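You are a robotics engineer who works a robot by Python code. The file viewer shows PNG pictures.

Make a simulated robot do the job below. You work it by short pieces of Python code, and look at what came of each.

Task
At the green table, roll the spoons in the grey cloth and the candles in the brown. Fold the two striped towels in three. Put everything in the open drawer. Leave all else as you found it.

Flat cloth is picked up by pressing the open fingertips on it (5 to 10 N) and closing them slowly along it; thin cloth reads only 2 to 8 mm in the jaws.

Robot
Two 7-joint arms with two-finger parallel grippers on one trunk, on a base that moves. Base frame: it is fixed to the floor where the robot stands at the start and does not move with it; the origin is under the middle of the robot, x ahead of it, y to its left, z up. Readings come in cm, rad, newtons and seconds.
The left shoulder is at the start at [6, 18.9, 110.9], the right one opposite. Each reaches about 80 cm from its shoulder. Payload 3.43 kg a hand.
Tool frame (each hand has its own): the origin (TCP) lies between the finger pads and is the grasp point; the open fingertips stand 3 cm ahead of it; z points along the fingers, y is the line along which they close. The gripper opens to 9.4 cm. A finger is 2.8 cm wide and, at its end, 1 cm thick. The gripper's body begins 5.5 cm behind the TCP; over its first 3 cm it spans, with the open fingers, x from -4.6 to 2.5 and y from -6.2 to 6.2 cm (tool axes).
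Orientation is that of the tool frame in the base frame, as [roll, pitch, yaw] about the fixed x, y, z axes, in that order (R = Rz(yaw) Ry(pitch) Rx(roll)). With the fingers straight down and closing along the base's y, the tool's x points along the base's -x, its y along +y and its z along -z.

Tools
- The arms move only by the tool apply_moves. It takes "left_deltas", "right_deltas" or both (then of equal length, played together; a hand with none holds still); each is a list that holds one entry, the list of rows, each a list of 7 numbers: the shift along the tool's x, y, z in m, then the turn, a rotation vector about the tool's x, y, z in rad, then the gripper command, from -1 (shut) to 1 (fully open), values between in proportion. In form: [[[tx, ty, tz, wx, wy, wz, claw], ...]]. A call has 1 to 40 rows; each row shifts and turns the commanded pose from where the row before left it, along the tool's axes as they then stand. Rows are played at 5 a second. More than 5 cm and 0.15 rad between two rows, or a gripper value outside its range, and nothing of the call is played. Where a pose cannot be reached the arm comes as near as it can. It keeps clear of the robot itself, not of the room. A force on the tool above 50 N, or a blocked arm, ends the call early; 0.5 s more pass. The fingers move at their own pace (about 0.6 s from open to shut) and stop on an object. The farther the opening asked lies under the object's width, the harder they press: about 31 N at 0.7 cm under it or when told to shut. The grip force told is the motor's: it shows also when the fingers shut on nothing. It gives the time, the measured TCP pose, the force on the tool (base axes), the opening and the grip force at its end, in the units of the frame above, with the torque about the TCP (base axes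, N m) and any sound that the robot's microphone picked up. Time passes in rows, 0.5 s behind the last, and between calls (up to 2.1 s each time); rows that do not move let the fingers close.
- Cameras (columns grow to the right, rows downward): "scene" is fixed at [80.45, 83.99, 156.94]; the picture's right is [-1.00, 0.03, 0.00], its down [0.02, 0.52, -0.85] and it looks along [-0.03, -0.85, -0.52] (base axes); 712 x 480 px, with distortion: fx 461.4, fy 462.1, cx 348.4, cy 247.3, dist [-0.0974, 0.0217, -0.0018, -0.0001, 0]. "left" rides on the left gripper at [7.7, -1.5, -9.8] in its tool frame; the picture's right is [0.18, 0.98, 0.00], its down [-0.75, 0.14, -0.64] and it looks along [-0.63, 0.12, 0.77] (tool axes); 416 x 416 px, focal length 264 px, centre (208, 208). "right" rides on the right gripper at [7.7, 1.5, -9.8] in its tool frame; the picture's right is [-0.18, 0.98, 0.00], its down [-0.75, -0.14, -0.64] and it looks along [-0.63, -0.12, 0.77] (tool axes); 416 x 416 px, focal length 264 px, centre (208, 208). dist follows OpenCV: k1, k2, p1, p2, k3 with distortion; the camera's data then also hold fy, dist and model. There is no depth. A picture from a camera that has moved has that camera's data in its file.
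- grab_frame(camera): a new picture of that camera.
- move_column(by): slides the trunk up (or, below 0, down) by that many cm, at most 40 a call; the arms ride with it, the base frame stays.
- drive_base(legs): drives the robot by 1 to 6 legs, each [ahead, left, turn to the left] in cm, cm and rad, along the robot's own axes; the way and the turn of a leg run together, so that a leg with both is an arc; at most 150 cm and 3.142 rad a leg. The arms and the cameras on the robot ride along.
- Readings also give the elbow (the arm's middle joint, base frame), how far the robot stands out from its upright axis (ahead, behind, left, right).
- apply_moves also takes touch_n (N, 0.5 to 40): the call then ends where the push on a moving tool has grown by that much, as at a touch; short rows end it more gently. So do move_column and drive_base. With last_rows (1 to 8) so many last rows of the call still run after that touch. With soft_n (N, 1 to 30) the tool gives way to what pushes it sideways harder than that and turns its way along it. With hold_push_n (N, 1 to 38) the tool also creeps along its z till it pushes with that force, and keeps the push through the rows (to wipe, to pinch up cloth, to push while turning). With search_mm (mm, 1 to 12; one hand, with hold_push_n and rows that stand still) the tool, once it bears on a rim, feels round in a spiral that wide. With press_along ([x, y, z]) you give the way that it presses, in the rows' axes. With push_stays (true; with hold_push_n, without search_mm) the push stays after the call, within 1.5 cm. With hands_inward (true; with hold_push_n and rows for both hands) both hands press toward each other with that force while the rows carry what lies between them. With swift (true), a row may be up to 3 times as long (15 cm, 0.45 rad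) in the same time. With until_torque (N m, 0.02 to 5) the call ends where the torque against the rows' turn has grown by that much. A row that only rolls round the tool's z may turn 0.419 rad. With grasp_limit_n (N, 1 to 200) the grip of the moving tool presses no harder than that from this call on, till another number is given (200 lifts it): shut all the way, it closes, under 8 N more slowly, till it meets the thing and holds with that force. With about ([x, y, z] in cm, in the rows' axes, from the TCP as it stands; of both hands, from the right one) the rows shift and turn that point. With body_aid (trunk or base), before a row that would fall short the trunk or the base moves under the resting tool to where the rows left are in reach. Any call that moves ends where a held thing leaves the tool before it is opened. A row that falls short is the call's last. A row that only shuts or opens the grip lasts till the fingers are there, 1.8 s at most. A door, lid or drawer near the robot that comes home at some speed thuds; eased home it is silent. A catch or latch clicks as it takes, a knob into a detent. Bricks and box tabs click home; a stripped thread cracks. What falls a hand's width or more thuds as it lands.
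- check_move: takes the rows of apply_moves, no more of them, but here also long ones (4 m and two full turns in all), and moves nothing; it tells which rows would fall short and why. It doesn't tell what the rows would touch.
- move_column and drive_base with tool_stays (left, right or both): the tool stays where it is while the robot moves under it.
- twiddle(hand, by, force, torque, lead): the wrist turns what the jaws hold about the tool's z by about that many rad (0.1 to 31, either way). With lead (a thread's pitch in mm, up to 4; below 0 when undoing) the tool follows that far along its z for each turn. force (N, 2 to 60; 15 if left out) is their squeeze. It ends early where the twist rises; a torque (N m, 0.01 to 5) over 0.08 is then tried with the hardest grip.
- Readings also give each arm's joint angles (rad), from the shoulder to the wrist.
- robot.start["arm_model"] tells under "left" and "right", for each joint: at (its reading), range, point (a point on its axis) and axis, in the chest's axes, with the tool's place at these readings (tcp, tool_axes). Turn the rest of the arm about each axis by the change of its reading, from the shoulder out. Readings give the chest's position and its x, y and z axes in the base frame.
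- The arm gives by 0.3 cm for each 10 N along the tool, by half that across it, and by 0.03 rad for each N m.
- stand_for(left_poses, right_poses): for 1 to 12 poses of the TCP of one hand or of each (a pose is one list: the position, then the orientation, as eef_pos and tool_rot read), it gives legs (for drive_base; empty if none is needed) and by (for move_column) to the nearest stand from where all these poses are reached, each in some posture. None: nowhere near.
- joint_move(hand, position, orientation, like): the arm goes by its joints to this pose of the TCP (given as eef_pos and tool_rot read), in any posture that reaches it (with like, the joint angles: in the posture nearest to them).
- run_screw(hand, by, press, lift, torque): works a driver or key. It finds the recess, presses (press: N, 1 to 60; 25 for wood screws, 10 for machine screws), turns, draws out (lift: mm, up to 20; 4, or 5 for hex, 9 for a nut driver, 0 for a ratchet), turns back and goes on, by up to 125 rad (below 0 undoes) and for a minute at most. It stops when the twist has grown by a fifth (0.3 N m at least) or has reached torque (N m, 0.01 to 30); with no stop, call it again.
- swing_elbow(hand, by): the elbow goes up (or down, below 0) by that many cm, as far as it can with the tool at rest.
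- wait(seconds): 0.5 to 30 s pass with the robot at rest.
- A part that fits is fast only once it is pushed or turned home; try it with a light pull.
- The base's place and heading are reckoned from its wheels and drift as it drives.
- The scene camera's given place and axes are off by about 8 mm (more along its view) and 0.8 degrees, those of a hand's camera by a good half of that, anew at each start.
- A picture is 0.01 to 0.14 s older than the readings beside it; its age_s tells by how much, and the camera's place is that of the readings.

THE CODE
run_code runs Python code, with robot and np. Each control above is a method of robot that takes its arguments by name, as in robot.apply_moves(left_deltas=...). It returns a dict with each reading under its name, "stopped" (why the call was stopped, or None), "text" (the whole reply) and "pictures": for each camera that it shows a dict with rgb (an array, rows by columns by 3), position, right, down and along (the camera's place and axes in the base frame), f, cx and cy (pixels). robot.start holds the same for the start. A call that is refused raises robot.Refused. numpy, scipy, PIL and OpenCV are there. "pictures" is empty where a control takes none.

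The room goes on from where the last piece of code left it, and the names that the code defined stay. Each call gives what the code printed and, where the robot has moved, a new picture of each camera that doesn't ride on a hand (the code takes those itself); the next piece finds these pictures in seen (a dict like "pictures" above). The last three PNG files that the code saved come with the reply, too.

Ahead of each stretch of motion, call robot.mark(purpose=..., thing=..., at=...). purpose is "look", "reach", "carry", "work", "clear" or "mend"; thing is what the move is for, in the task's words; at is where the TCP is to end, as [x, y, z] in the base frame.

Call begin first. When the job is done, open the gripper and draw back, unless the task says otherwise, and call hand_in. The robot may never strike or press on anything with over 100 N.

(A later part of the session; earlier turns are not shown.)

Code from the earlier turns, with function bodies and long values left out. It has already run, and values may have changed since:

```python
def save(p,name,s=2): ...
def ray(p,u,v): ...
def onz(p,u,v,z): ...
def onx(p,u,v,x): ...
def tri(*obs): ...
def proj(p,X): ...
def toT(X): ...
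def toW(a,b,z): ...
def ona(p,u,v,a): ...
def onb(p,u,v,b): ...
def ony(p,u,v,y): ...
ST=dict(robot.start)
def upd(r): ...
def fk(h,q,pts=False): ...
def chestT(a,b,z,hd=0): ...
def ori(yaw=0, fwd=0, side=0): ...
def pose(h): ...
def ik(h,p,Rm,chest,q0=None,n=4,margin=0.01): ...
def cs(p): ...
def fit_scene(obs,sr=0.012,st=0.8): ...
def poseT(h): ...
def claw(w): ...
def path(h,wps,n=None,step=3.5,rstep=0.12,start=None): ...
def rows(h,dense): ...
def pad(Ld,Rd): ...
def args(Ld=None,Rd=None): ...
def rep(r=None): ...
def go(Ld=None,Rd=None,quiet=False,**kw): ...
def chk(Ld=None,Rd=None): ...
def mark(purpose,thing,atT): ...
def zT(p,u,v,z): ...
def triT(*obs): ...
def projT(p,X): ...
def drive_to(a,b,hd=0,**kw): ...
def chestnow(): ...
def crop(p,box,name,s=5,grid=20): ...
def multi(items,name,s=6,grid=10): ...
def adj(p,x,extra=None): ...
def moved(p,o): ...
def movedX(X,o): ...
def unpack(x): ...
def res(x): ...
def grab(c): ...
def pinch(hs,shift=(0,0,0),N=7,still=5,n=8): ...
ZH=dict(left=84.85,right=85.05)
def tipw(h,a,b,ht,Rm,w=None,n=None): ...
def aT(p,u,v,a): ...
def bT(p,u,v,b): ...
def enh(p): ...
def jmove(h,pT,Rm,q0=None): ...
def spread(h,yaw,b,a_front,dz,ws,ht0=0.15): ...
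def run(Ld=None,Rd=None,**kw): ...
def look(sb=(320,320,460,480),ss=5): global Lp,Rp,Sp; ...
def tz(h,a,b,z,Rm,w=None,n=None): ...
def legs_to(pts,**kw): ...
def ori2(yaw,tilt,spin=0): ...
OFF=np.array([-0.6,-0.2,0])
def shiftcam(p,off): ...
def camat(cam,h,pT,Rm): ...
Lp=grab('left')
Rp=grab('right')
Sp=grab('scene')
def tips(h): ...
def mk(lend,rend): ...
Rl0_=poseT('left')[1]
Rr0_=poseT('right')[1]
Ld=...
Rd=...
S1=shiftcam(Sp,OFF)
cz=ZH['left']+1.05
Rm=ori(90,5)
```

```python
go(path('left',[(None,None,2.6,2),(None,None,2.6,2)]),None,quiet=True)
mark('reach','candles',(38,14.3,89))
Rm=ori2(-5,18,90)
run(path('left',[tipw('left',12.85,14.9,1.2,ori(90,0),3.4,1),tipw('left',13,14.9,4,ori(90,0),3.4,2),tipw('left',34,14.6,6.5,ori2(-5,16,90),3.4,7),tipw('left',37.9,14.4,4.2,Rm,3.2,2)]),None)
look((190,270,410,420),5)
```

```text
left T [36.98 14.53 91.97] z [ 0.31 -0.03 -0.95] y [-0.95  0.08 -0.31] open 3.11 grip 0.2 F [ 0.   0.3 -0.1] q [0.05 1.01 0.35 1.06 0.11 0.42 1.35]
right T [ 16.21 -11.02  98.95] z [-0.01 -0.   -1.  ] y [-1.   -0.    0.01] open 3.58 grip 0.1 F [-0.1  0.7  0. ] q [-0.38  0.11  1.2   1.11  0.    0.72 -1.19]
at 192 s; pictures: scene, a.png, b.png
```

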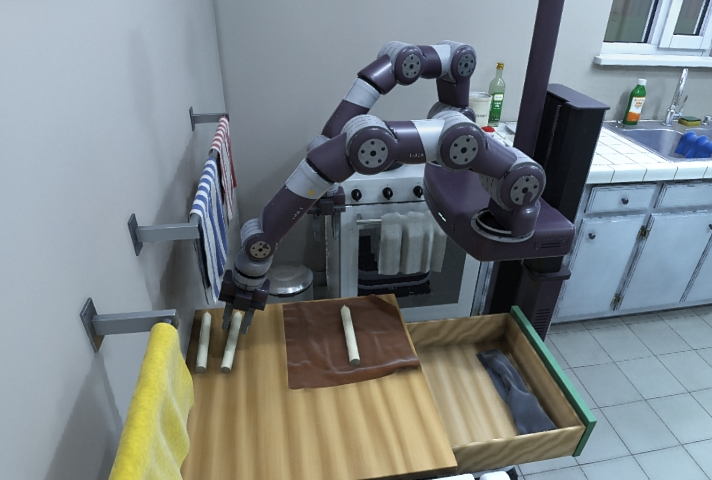

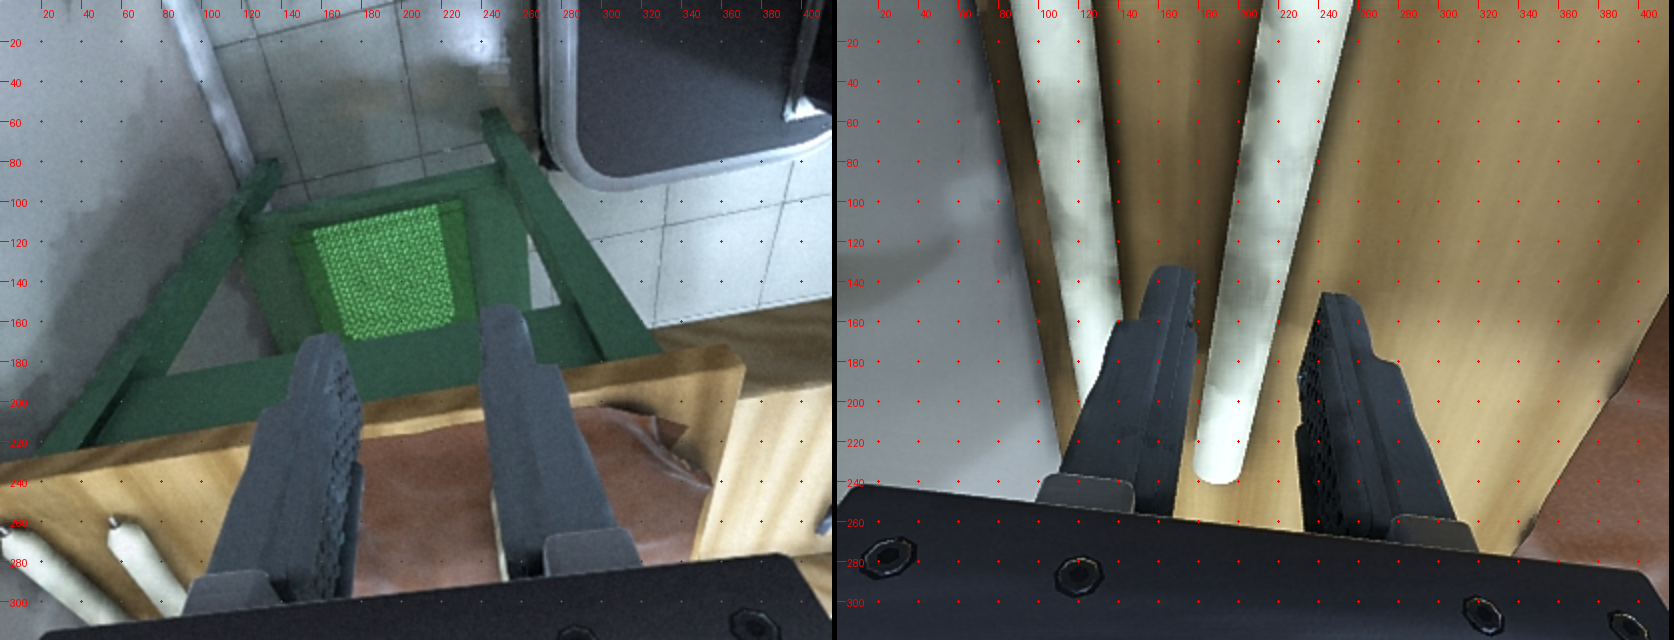

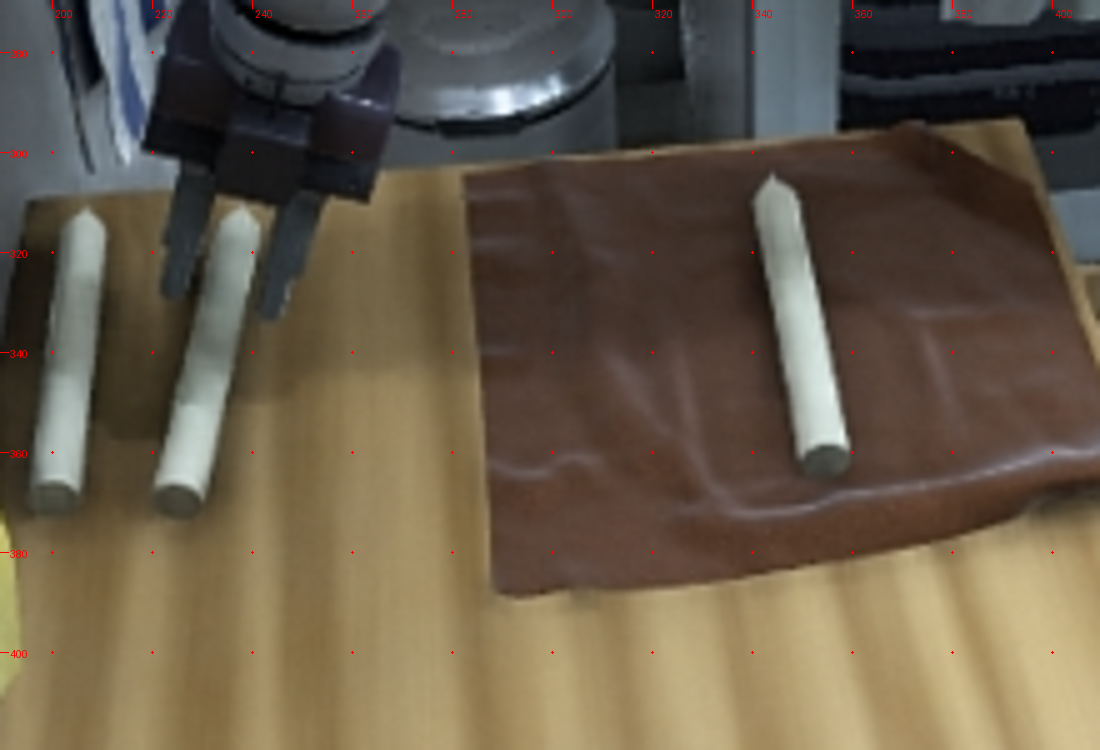

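```python
cz=ZH['left']+1.1
c2=[zT(Lp,u,v,cz) for u,v in [(233,5),(215,110),(189.5,235)]];print(c2)
c1=[zT(Lp,u,v,cz) for u,v in [(106.5,5),(121,120)]];print(c1)
ac=np.interp(14.3,[c2[0][1],c2[2][1]],[c2[0][0],c2[2][0]]);print(ac)
Rm=ori2(-5,18,90)
tpos=np.array([ac,14.3,cz])+0.25*Rm[:,2]
run(path('left',[tz('left',tpos[0]-0.35,14.3,tpos[2]+1.1,Rm,3.1,2),tz('left',*tpos,Rm,3.1,3)]),None,touch_n=3)
go(path('left',[(None,None,0,1),(None,None,0,3)]),None,quiet=True)
print(ST['left_opening'],ST['left_grasp_force'],tips('left'))
if 1.8<ST['left_opening']<2.6:
    mark('carry','candles',(9,14.9,88.6))
    R2=ori(90,28)
    r=run(path('left',[tipw('left',37.5,14.4,4,Rm,0,2),tipw('left',25,14.9,5.5,ori(90,22),0,4),tipw('left',10.6,15.0,5,R2,0,5),tipw('left',10.35,15.0,2.2,R2,0,2)]),None)
look((230,270,450,420),5)
```

```text
[array([38.16,  7.67, 85.95]), array([38.42, 12.69, 85.95]), array([39.33, 23.49, 85.95])]
[array([45.11,  8.41, 85.95]), array([44.93, 14.68, 85.95])]
38.65033501896333
left T [37.81 14.41 88.54] z [ 0.31 -0.02 -0.95] y [-0.95  0.09 -0.31] open 3.11 grip 0.1 F [0.5 0.  0.3] q [0.04 1.13 0.32 0.96 0.09 0.42 1.35]
right T [ 16.2  -11.02  98.96] z [-0.01 -0.   -1.  ] y [-1.   -0.    0.01] open 3.58 grip 0.0 F [-0.   0.6 -0.2] q [-0.38  0.11  1.2   1.11  0.    0.73 -1.2 ]
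2.02 12.5 [38.74686753 14.31017361 85.71194517]
NOT RUN: left hand would fall short: row 9, 12 (row 9: joint 3 at its end (1 is at the shoulder); short by 1.7 cm and 0.017 rad; another posture of the arm reaches the last pose; with body_aid the robot looks for a place from which the rows are in reach)
at 195 s; pictures: scene, a.png, b.png
```

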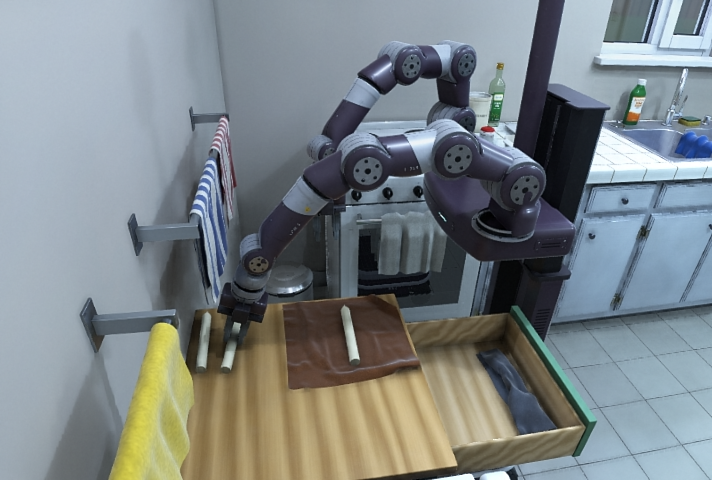

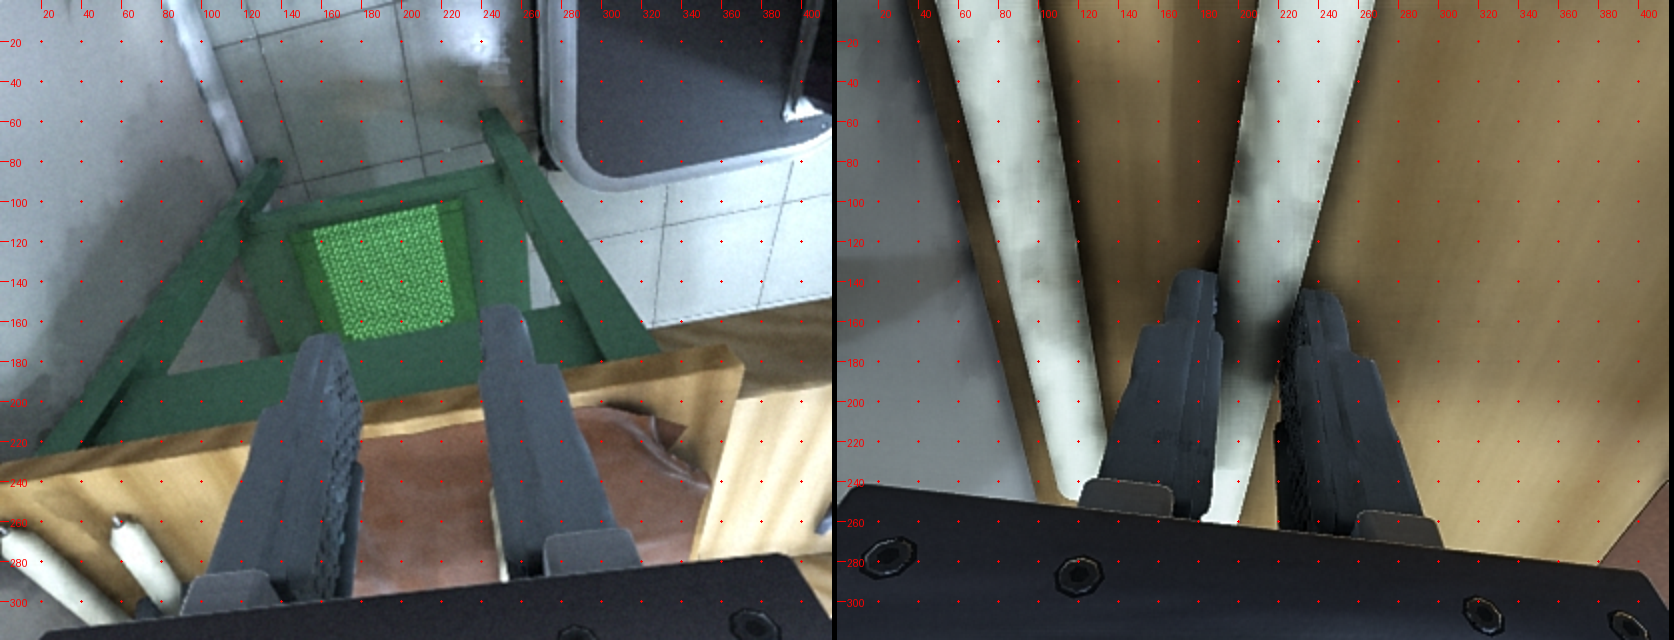

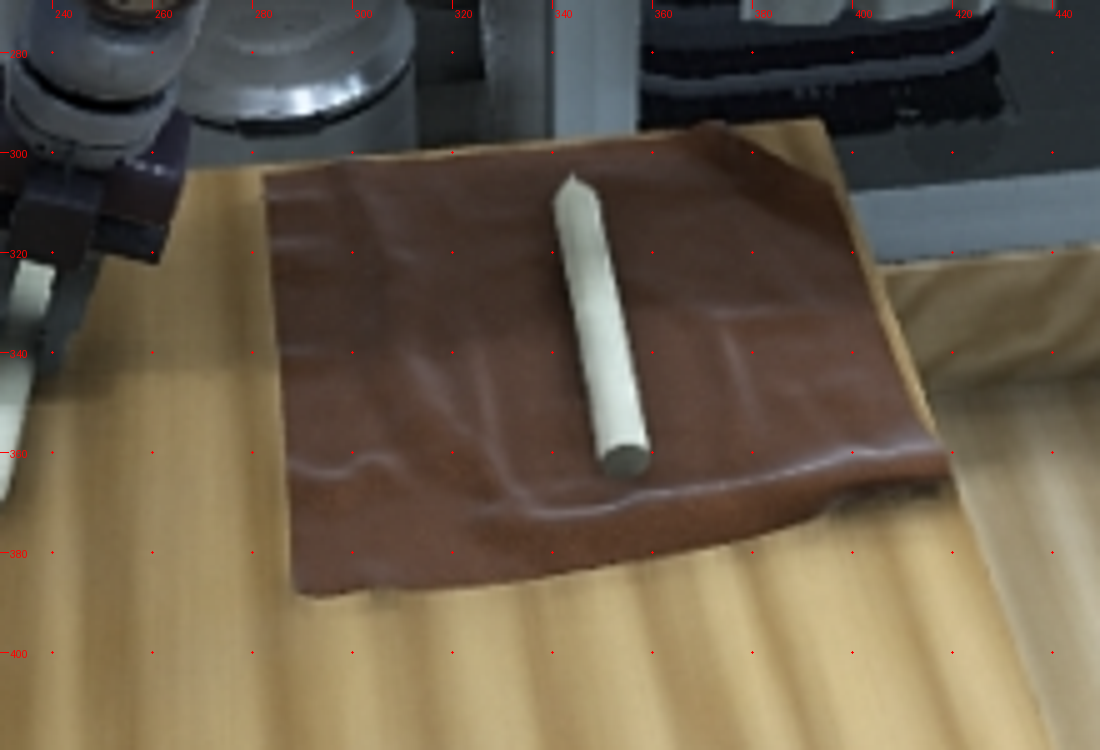

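```python
R2=ori(90,-26)
e_=0.25
def cand(a,b,ht,Rm,w=0,n=2):   # candle centre -> pose
    c=np.array([a,b,ZH['left']+ht])+e_*Rm[:,2];return tz('left',*c,Rm,w,n)
mark('carry','candles',(15,14.9,88.8))
r=run(path('left',[cand(37.5,14.4,4.2,Rm,0,2),cand(26,14.9,5,ori(90,-4),0,4),cand(16.5,15.0,3.4,R2,0,4),cand(15.5,15.0,1.5,R2,0,2),cand(13.85,15.0,1.45,R2,0,5)]),None)
look((290,270,450,400),6)
```

```text
left T [15.06 14.9  88.86] z [-0.44 -0.   -0.9 ] y [-0.9  -0.01  0.44] open 2.02 grip 11.8 F [-0.  -0.2 -0.2] q [ 0.05  0.98  0.32  1.42 -0.03  0.87  1.55]
right T [ 16.19 -11.02  98.96] z [-0.01 -0.   -1.  ] y [-1.   -0.    0.01] open 3.58 grip 0.1 F [ 0.3  0.6 -0.1] q [-0.38  0.11  1.2   1.11  0.    0.73 -1.2 ]
at 199 s; pictures: scene, a.png, b.png
```

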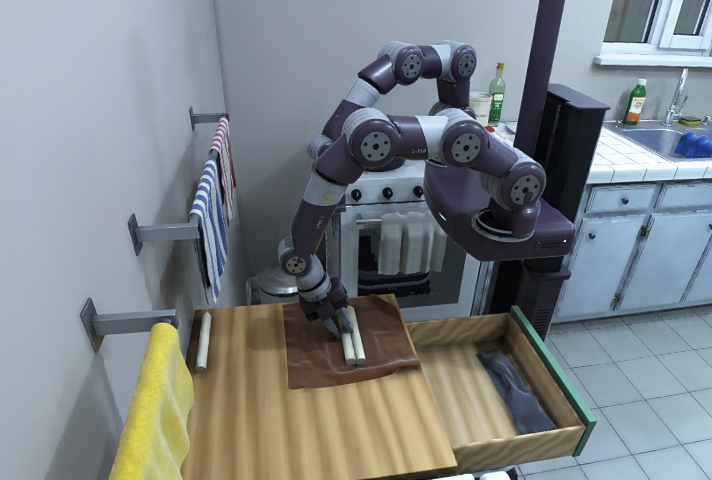

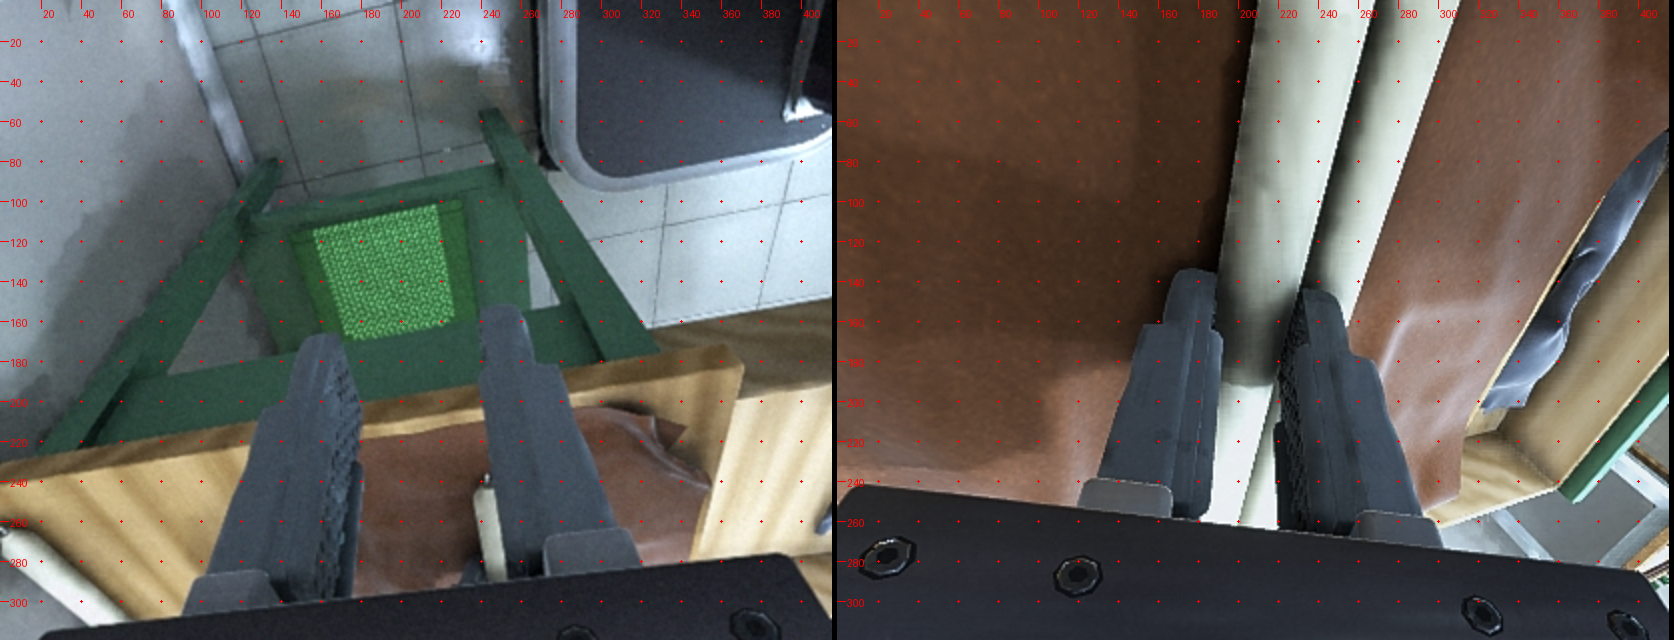

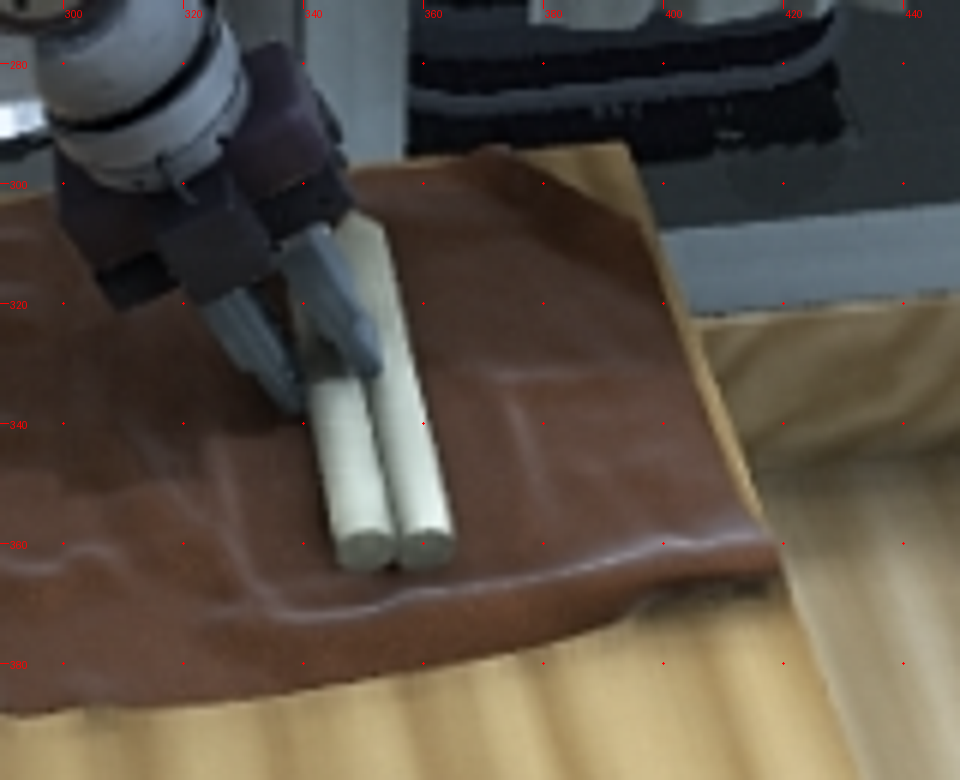

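```python
go(path('left',[cand(13.85,15.0,1.38,R2,2.0,1),cand(13.85,15.0,1.42,R2,2.6,2),(None,None,2.6,1)]),None,quiet=True)
mark('reach','candles',(44,13.3,88.7))
Rm=ori2(2.5,25,90)
run(path('left',[cand(15.3,15.0,4.4,R2,2.7,3),cand(30,14,5.5,ori(90,10),3.0,6),cand(43.3,13.3,4.6,Rm,3.0,4)]),None)
look((170,250,390,400),5)
```

```text
left T [42.17 13.18 91.91] z [ 0.42  0.02 -0.91] y [-0.91 -0.04 -0.42] open 2.91 grip 0.0 F [-0.2  0.2  0.2] q [ 0.    1.19  0.18  0.95 -0.04  0.39  1.65]
right T [ 16.2  -11.03  99.  ] z [-0.01  0.   -1.  ] y [-1.   -0.    0.01] open 3.58 grip 0.0 F [0.1 0.8 0. ] q [-0.38  0.11  1.2   1.11  0.    0.72 -1.19]
at 204 s; pictures: scene, a.png, b.png
```

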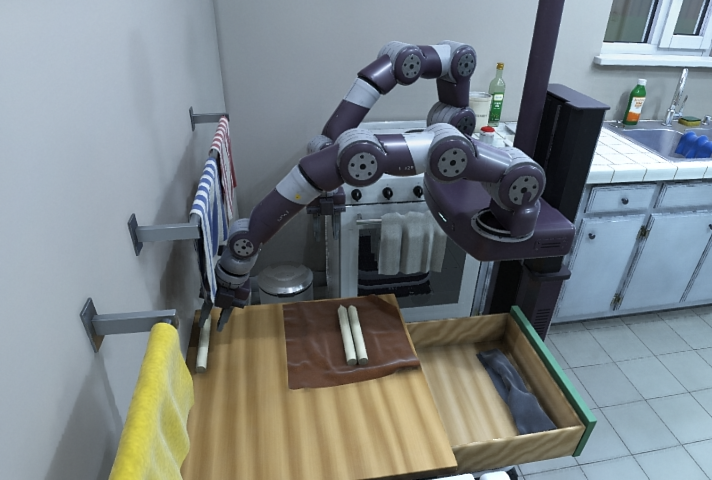

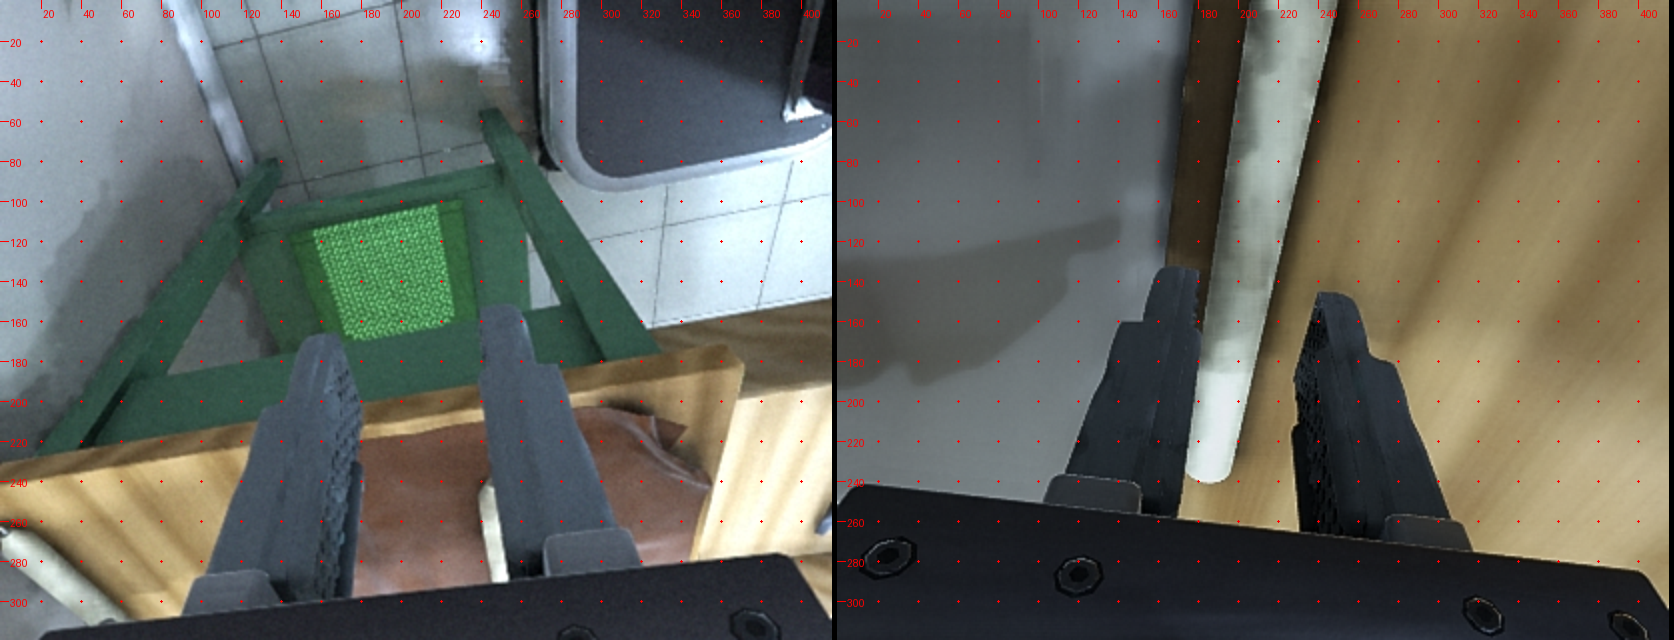

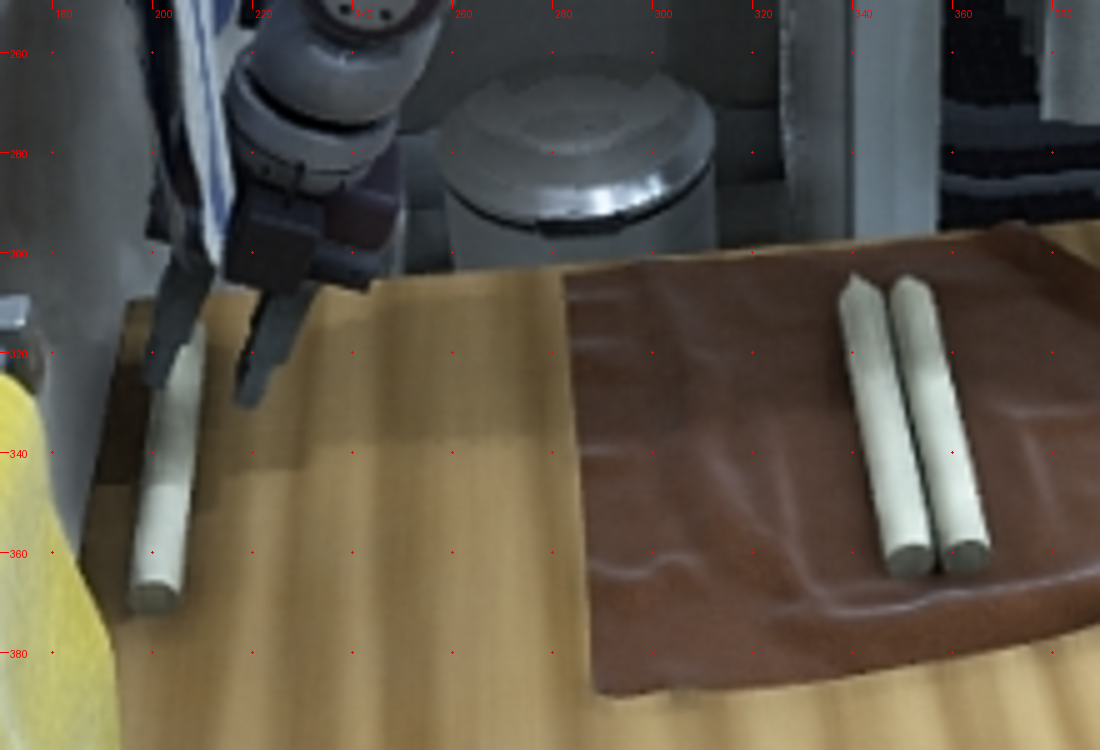

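```python
c1=[zT(Lp,u,v,cz) for u,v in [(224,5),(207,110),(185.5,234)]];print(c1)
ac=np.interp(13.3,[c1[0][1],c1[2][1]],[c1[0][0],c1[2][0]]);print(ac)
S1=shiftcam(Sp,OFF);pr_=[zT(S1,u,v,85.85) for u,v in [(351.3,361.3),(340.5,304.5),(362.7,360.7),(351.5,304.5)]];print(pr_)
Rm=ori2(2.5,24,90)
e_=0.15
run(path('left',[cand(ac-0.5,13.3,2.2,Rm,2.9,2),cand(ac+0.05,13.3,1.15,Rm,2.9,3)]),None,touch_n=3)
e_=0.3
go(path('left',[cand(ac,13.3,1.12,Rm,2.3,2),(None,None,0,3)]),None,quiet=True)
print(ST['left_opening'],ST['left_grasp_force'],tips('left'),ST['left_wrist_force'])
am=np.mean([p[0] for p in pr_])+0.05;print('groove',am)
if 1.8<ST['left_opening']<2.6:
    mark('carry','candles',(am,15,90.8))
    r=run(path('left',[cand(43.6,13.3,3.6,Rm,0,2),cand(30,14.2,6,ori(90,10),0,5),cand(am+0.3,15.0,6,ori(90,0),0,5),cand(am,15.0,4.0,ori(90,0),0,2)]),None)
look((290,270,450,400),6)
```

```text
[array([45.45,  6.74, 85.95]), array([45.09, 11.89, 85.95]), array([44.47, 22.78, 85.95])]
45.04920199501247
[array([13.35, 23.47, 85.85]), array([13.53,  4.17, 85.85]), array([10.93, 23.57, 85.85]), array([10.85,  4.46, 85.85])]
left T [43.94 13.29 88.56] z [ 0.41  0.02 -0.91] y [-0.91 -0.04 -0.41] open 2.91 grip 0.1 F [0.2 0.2 0.2] q [ 0.    1.4   0.1   0.74 -0.03  0.48  1.63]
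right T [ 16.22 -11.03  98.99] z [-0.01  0.   -1.  ] y [-1.   -0.    0.01] open 3.58 grip 0.1 F [-0.1  0.5 -0.1] q [-0.38  0.11  1.2   1.11  0.    0.73 -1.19]
2.02 11.4 [45.1832942  13.29650019 85.78901979] [-0.1, 0.5, 1.0]
groove 12.215000000000002
left T [12.09 14.94 91.53] z [-0.  0. -1.] y [-1. -0.  0.] open 1.99 grip 15.5 F [-0.  -0.1 -0.5] q [ 0.07  0.54  0.6   1.84 -0.01  0.16  1.51]
right T [ 16.19 -11.01  99.  ] z [-0.01  0.   -1.  ] y [-1.   -0.    0.01] open 3.58 grip 0.1 F [-0.1  0.4 -0.2] q [-0.38  0.11  1.2   1.11  0.    0.73 -1.2 ]
at 212 s; pictures: scene, a.png, b.png
```

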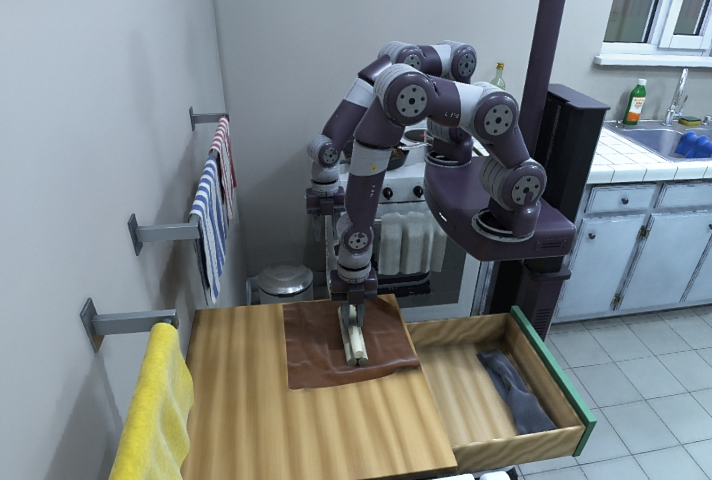

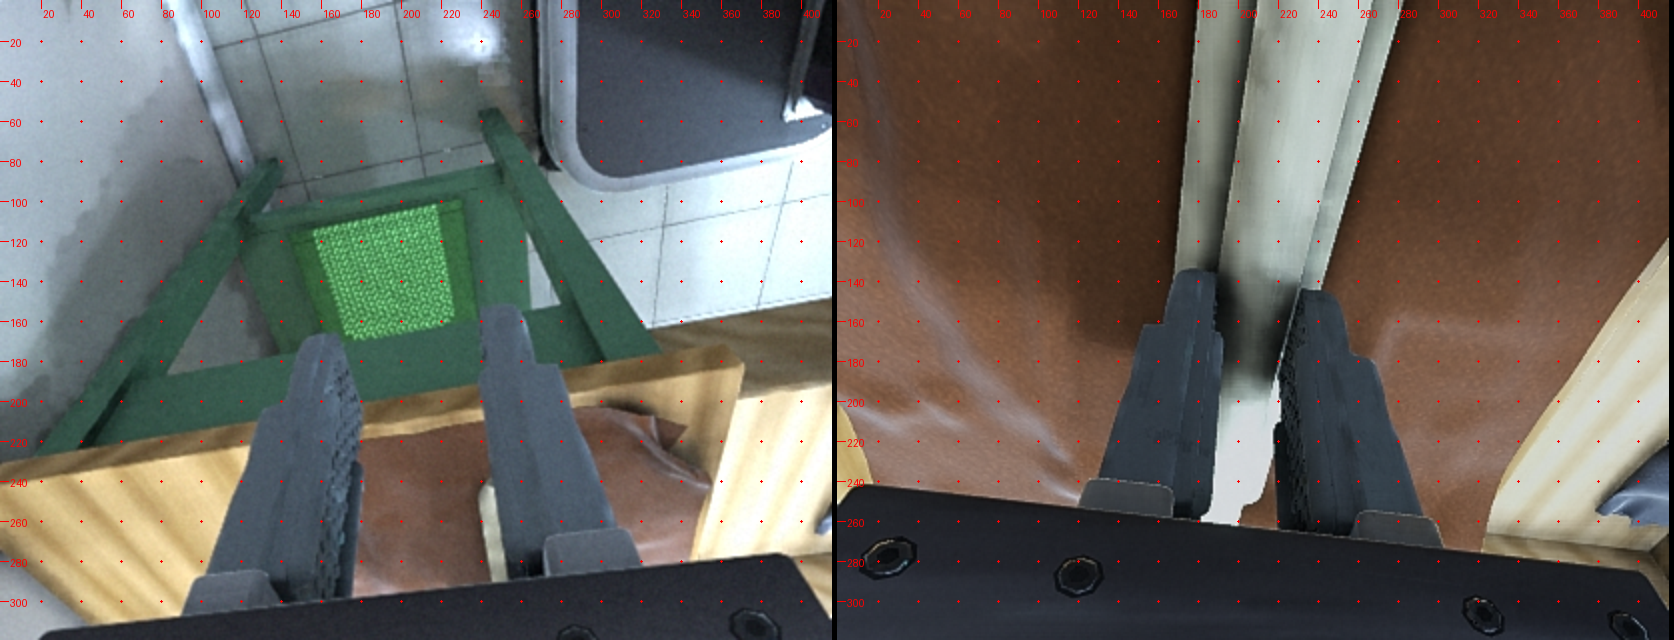

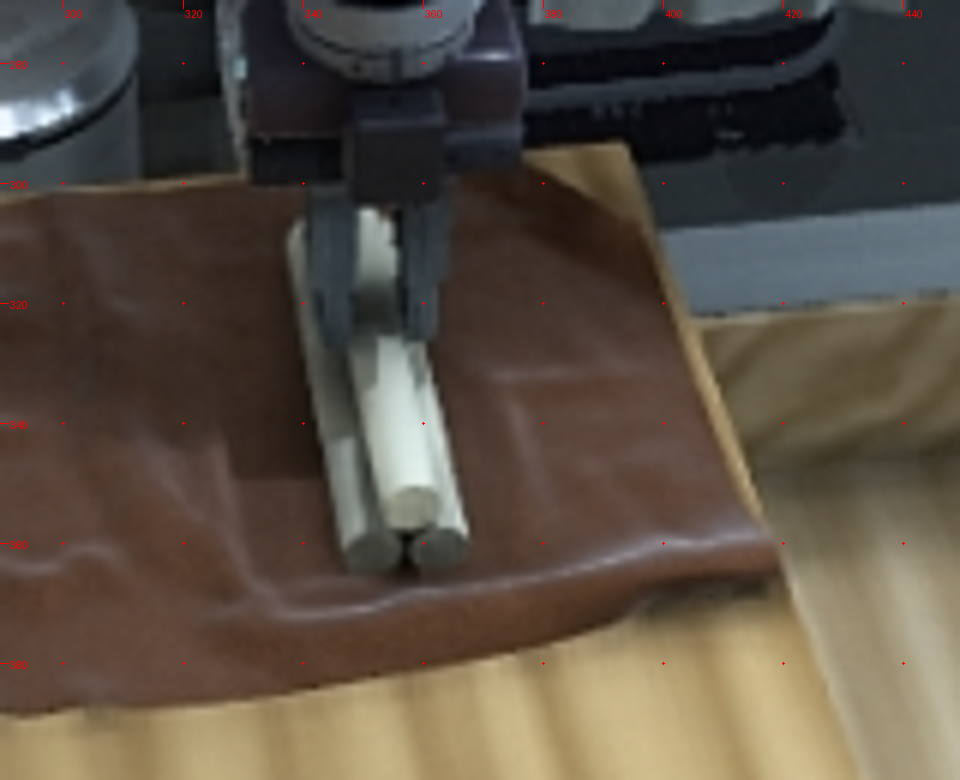

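```python
ed=[zT(Lp,u,v,86.05) for u,v in [(178,5),(283,5),(169,125),(247,125)]];print(ed)
am=np.mean([e[0] for e in ed]);print(am)
run(path('left',[cand(am,15.0,3.1,ori(90,0),0,5)]),None,touch_n=0.8)
go(path('left',[(None,None,2.6,3),(None,None,2.6,2)]),None,quiet=True)
look((290,270,450,400),6)
```

```text
[array([14.46,  8.72, 86.05]), array([ 9.81,  7.85, 86.05]), array([14.35, 14.39, 86.05]), array([ 9.85, 13.55, 86.05])]
12.117500000000001
STOPPED stopped in row 5 (left hand): the force on the tool changed by as much as was asked; the commanded pose now lies on the row's line, as far along as the tool got
left T [12.25 15.01 90.8 ] z [-0.  0. -1.] y [-1. -0.  0.] open 1.99 grip 15.0 F [ 0.1 -0.   0.2] q [ 0.07  0.56  0.6   1.83 -0.01  0.15  1.51]
right T [ 16.21 -11.01  98.99] z [-0.01 -0.   -1.  ] y [-1.   -0.    0.01] open 3.58 grip 0.2 F [ 0.3  0.6 -0.2] q [-0.38  0.11  1.2   1.11  0.    0.73 -1.2 ]
at 215 s; pictures: scene, a.png, b.png
```

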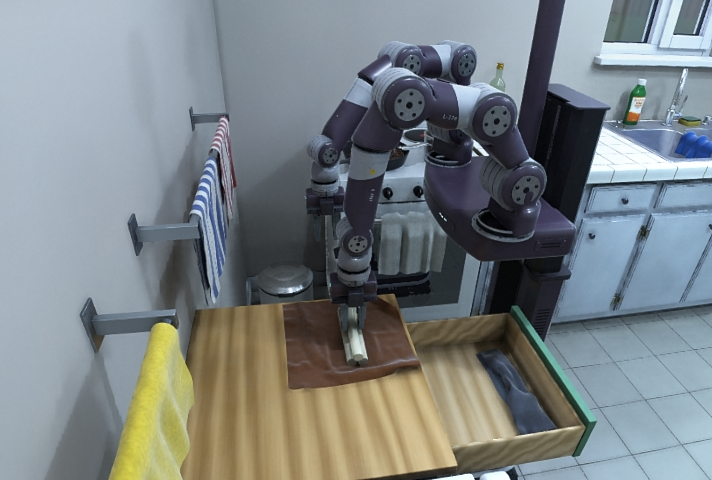

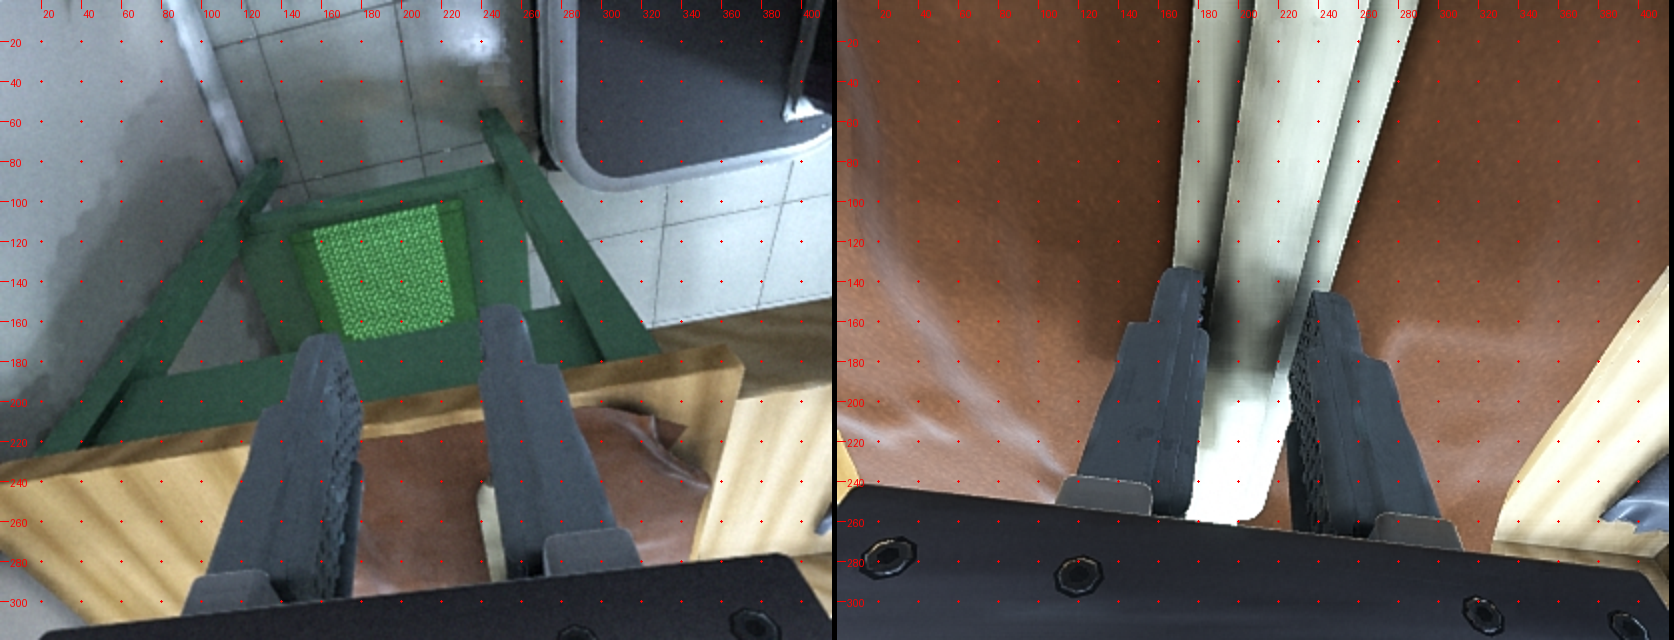

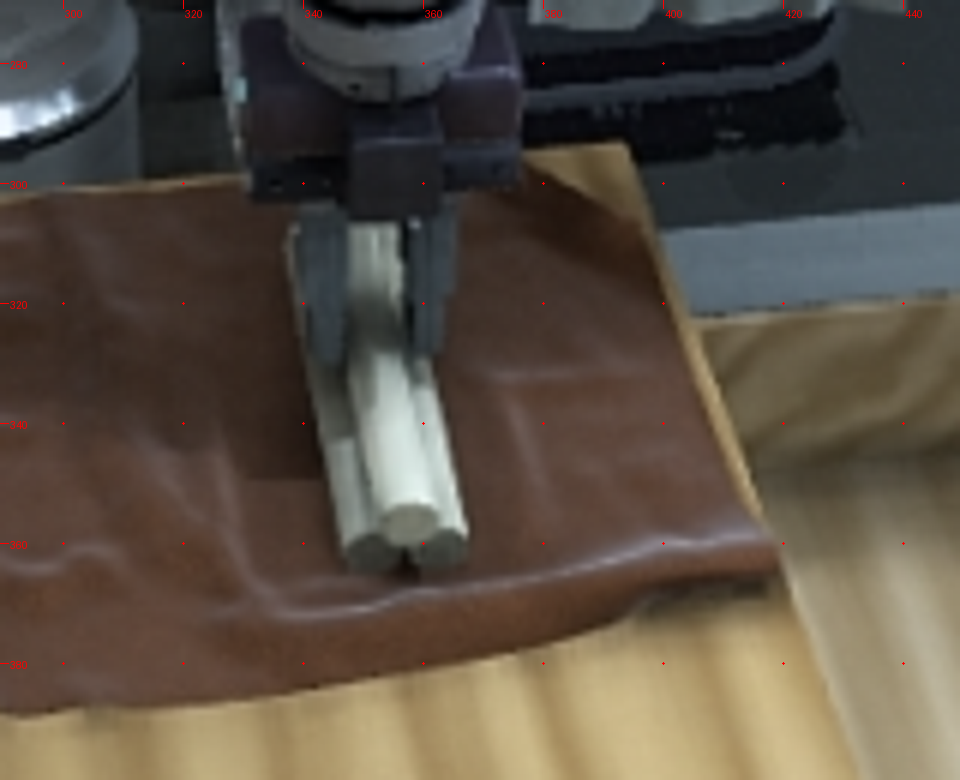

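```python
mark('reach','brown cloth',(1.7,21.5,89.5))
Ld=path('left',[tipw('left',12.2,15.0,6.5,ori(90,0),2.8,2),tipw('left',9,24,8,ori(0,0),3.4,11),tipw('left',2.2,22.5,4.5,ori(-80,0),3.4,10),tipw('left',1.7,21.3,1.8,ori(-90,0),3.4,2)])
Rd=path('right',[(None,None,None,12),tipw('right',4,4,7,ori(90,0),3.4,10),tipw('right',2.6,8.3,1.8,ori(90,0),3.4,3)])
run(Ld,Rd,grasp_limit_n=200)
look((290,250,470,400),5)
```

```text
left T [ 1.75 21.37 89.71] z [ 0. -0. -1.] y [ 1. -0.  0.] open 3.5 grip 0.1 F [ 0.2 -0.1  0.2] q [ 0.39  0.26  1.03  1.87 -0.06 -0.02 -1.91]
right T [ 2.55  8.27 89.81] z [-0.  0. -1.] y [-1. -0.  0.] open 3.58 grip 0.1 F [ 0.1  0.5 -0.1] q [-0.98  0.44  1.18  0.95  0.    0.58 -0.59]
at 220 s; pictures: scene, a.png, b.png
```

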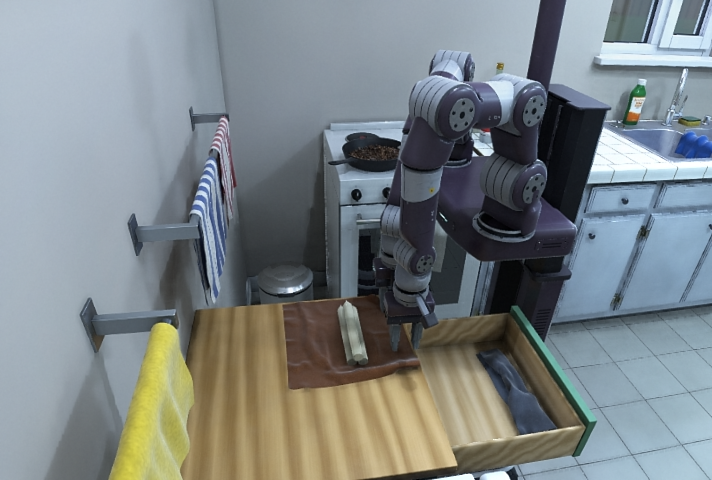

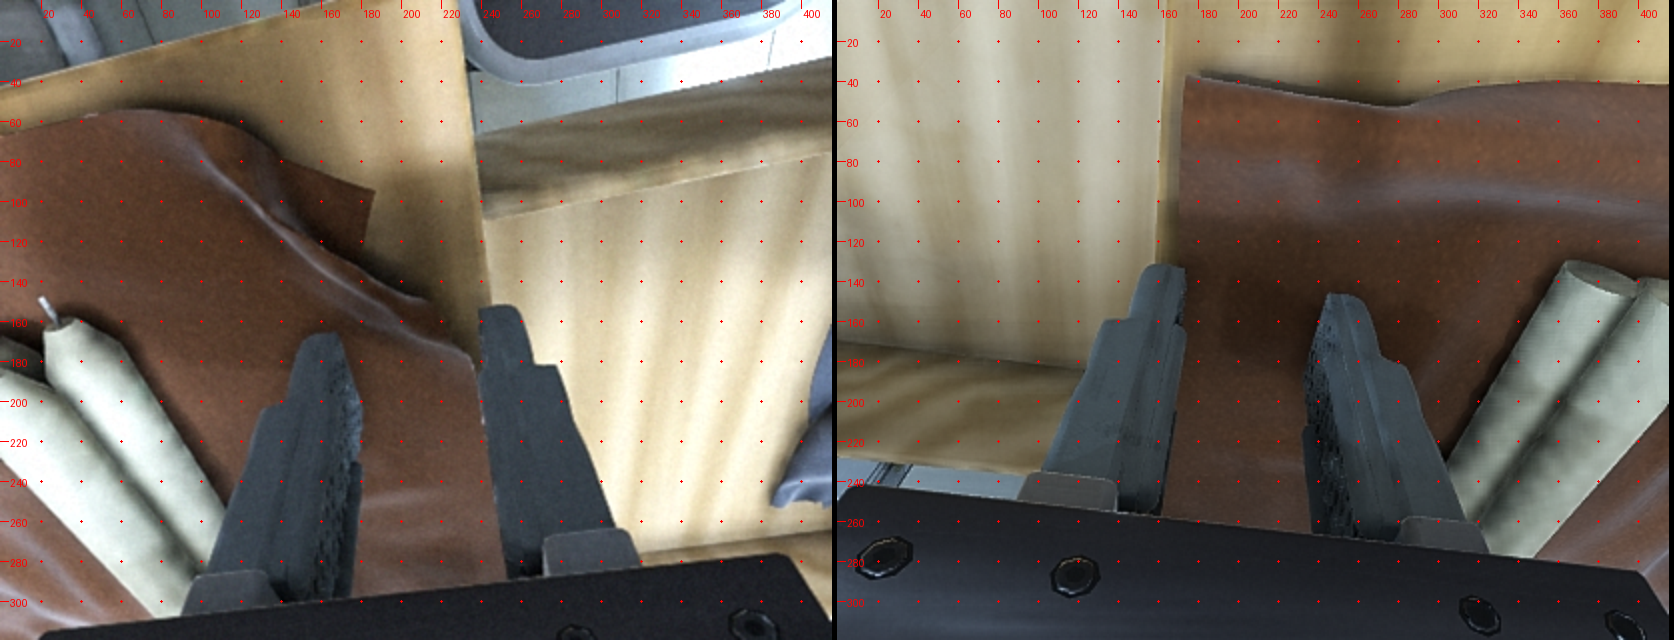

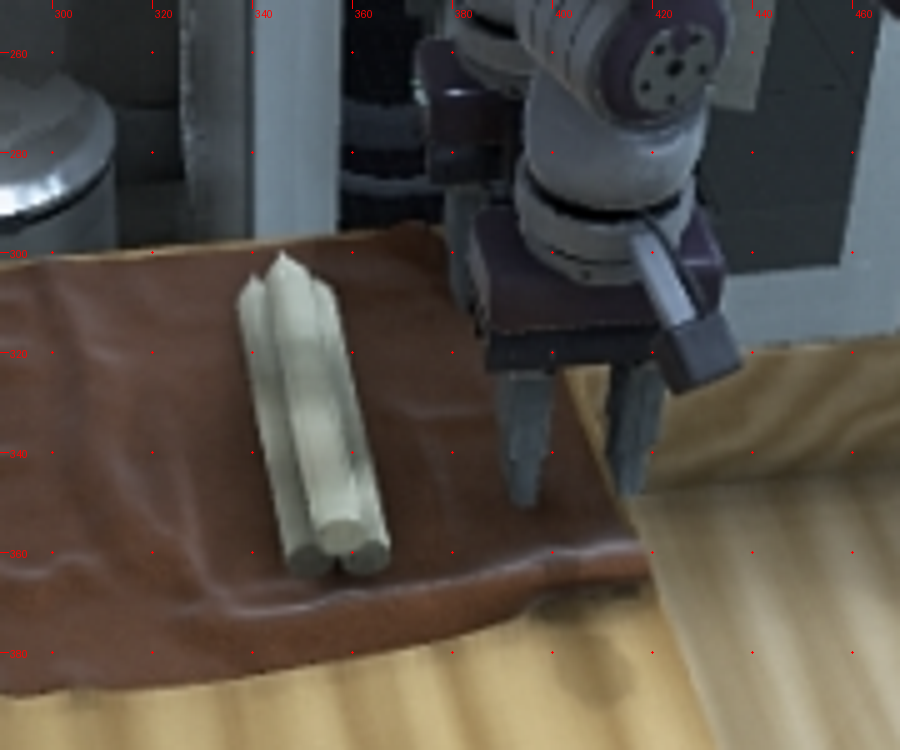

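```python
eR=[zT(Rp,u,v,85.15) for u,v in [(235,180),(241,220),(251,285)]];eL=[zT(Lp,u,v,85.0) for u,v in [(170,125),(163,250)]]
print(eR,eL,'table edge',zT(Rp,241,110,85),zT(Lp,160,100,84.85),'ridge',zT(Rp,190,160,85.8),'candle',zT(Rp,24,165,86.1),zT(Lp,378,135,86))
aR=eR[1][0]+0.8+1.75;aL=eL[0][0]+0.8+1.75
print(aR,aL)
mark('work','brown cloth',(aR+1,9,88.2))
r=run(path('left',[tipw('left',aL,21.4,0.55,ori(-90,0),3.5,2)]),path('right',[tipw('right',aR,9.0,0.55,ori(90,0),3.5,2)]),quiet=True)
if r is not None:
    r=pinch(['left','right'],(1.0,0,0),N=9,still=5,n=9)
look((290,250,470,400),5)
```

```text
[array([ 1.01,  9.58, 85.15]), array([ 0.99, 13.01, 85.15]), array([ 0.92, 20.96, 85.15])] [array([-0.51, 22.21, 85.  ]), array([-0.15, 11.5 , 85.  ])] table edge [ 0.18  5.34 85.  ] [-1.17 23.43 84.85] ridge [ 3.37  7.34 85.8 ] candle [12.61  5.81 86.1 ] [10.55 24.07 86.  ]
3.54 2.04
left T [ 2.86 21.4  87.99] z [-0.01 -0.   -1.  ] y [ 1.   -0.   -0.01] open 0.73 grip 21.5 F [-1.7  0.9  8.4] q [ 0.37  0.33  1.05  1.78  0.04 -0.01 -1.99]
right T [ 4.41  9.1  88.19] z [ 0. -0. -1.] y [-1.  0. -0.] open 0.73 grip 19.7 F [-1.8  0.1  8.2] q [-0.96  0.57  1.12  0.86 -0.    0.59 -0.6 ]
at 225 s; pictures: scene, a.png, b.png
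```

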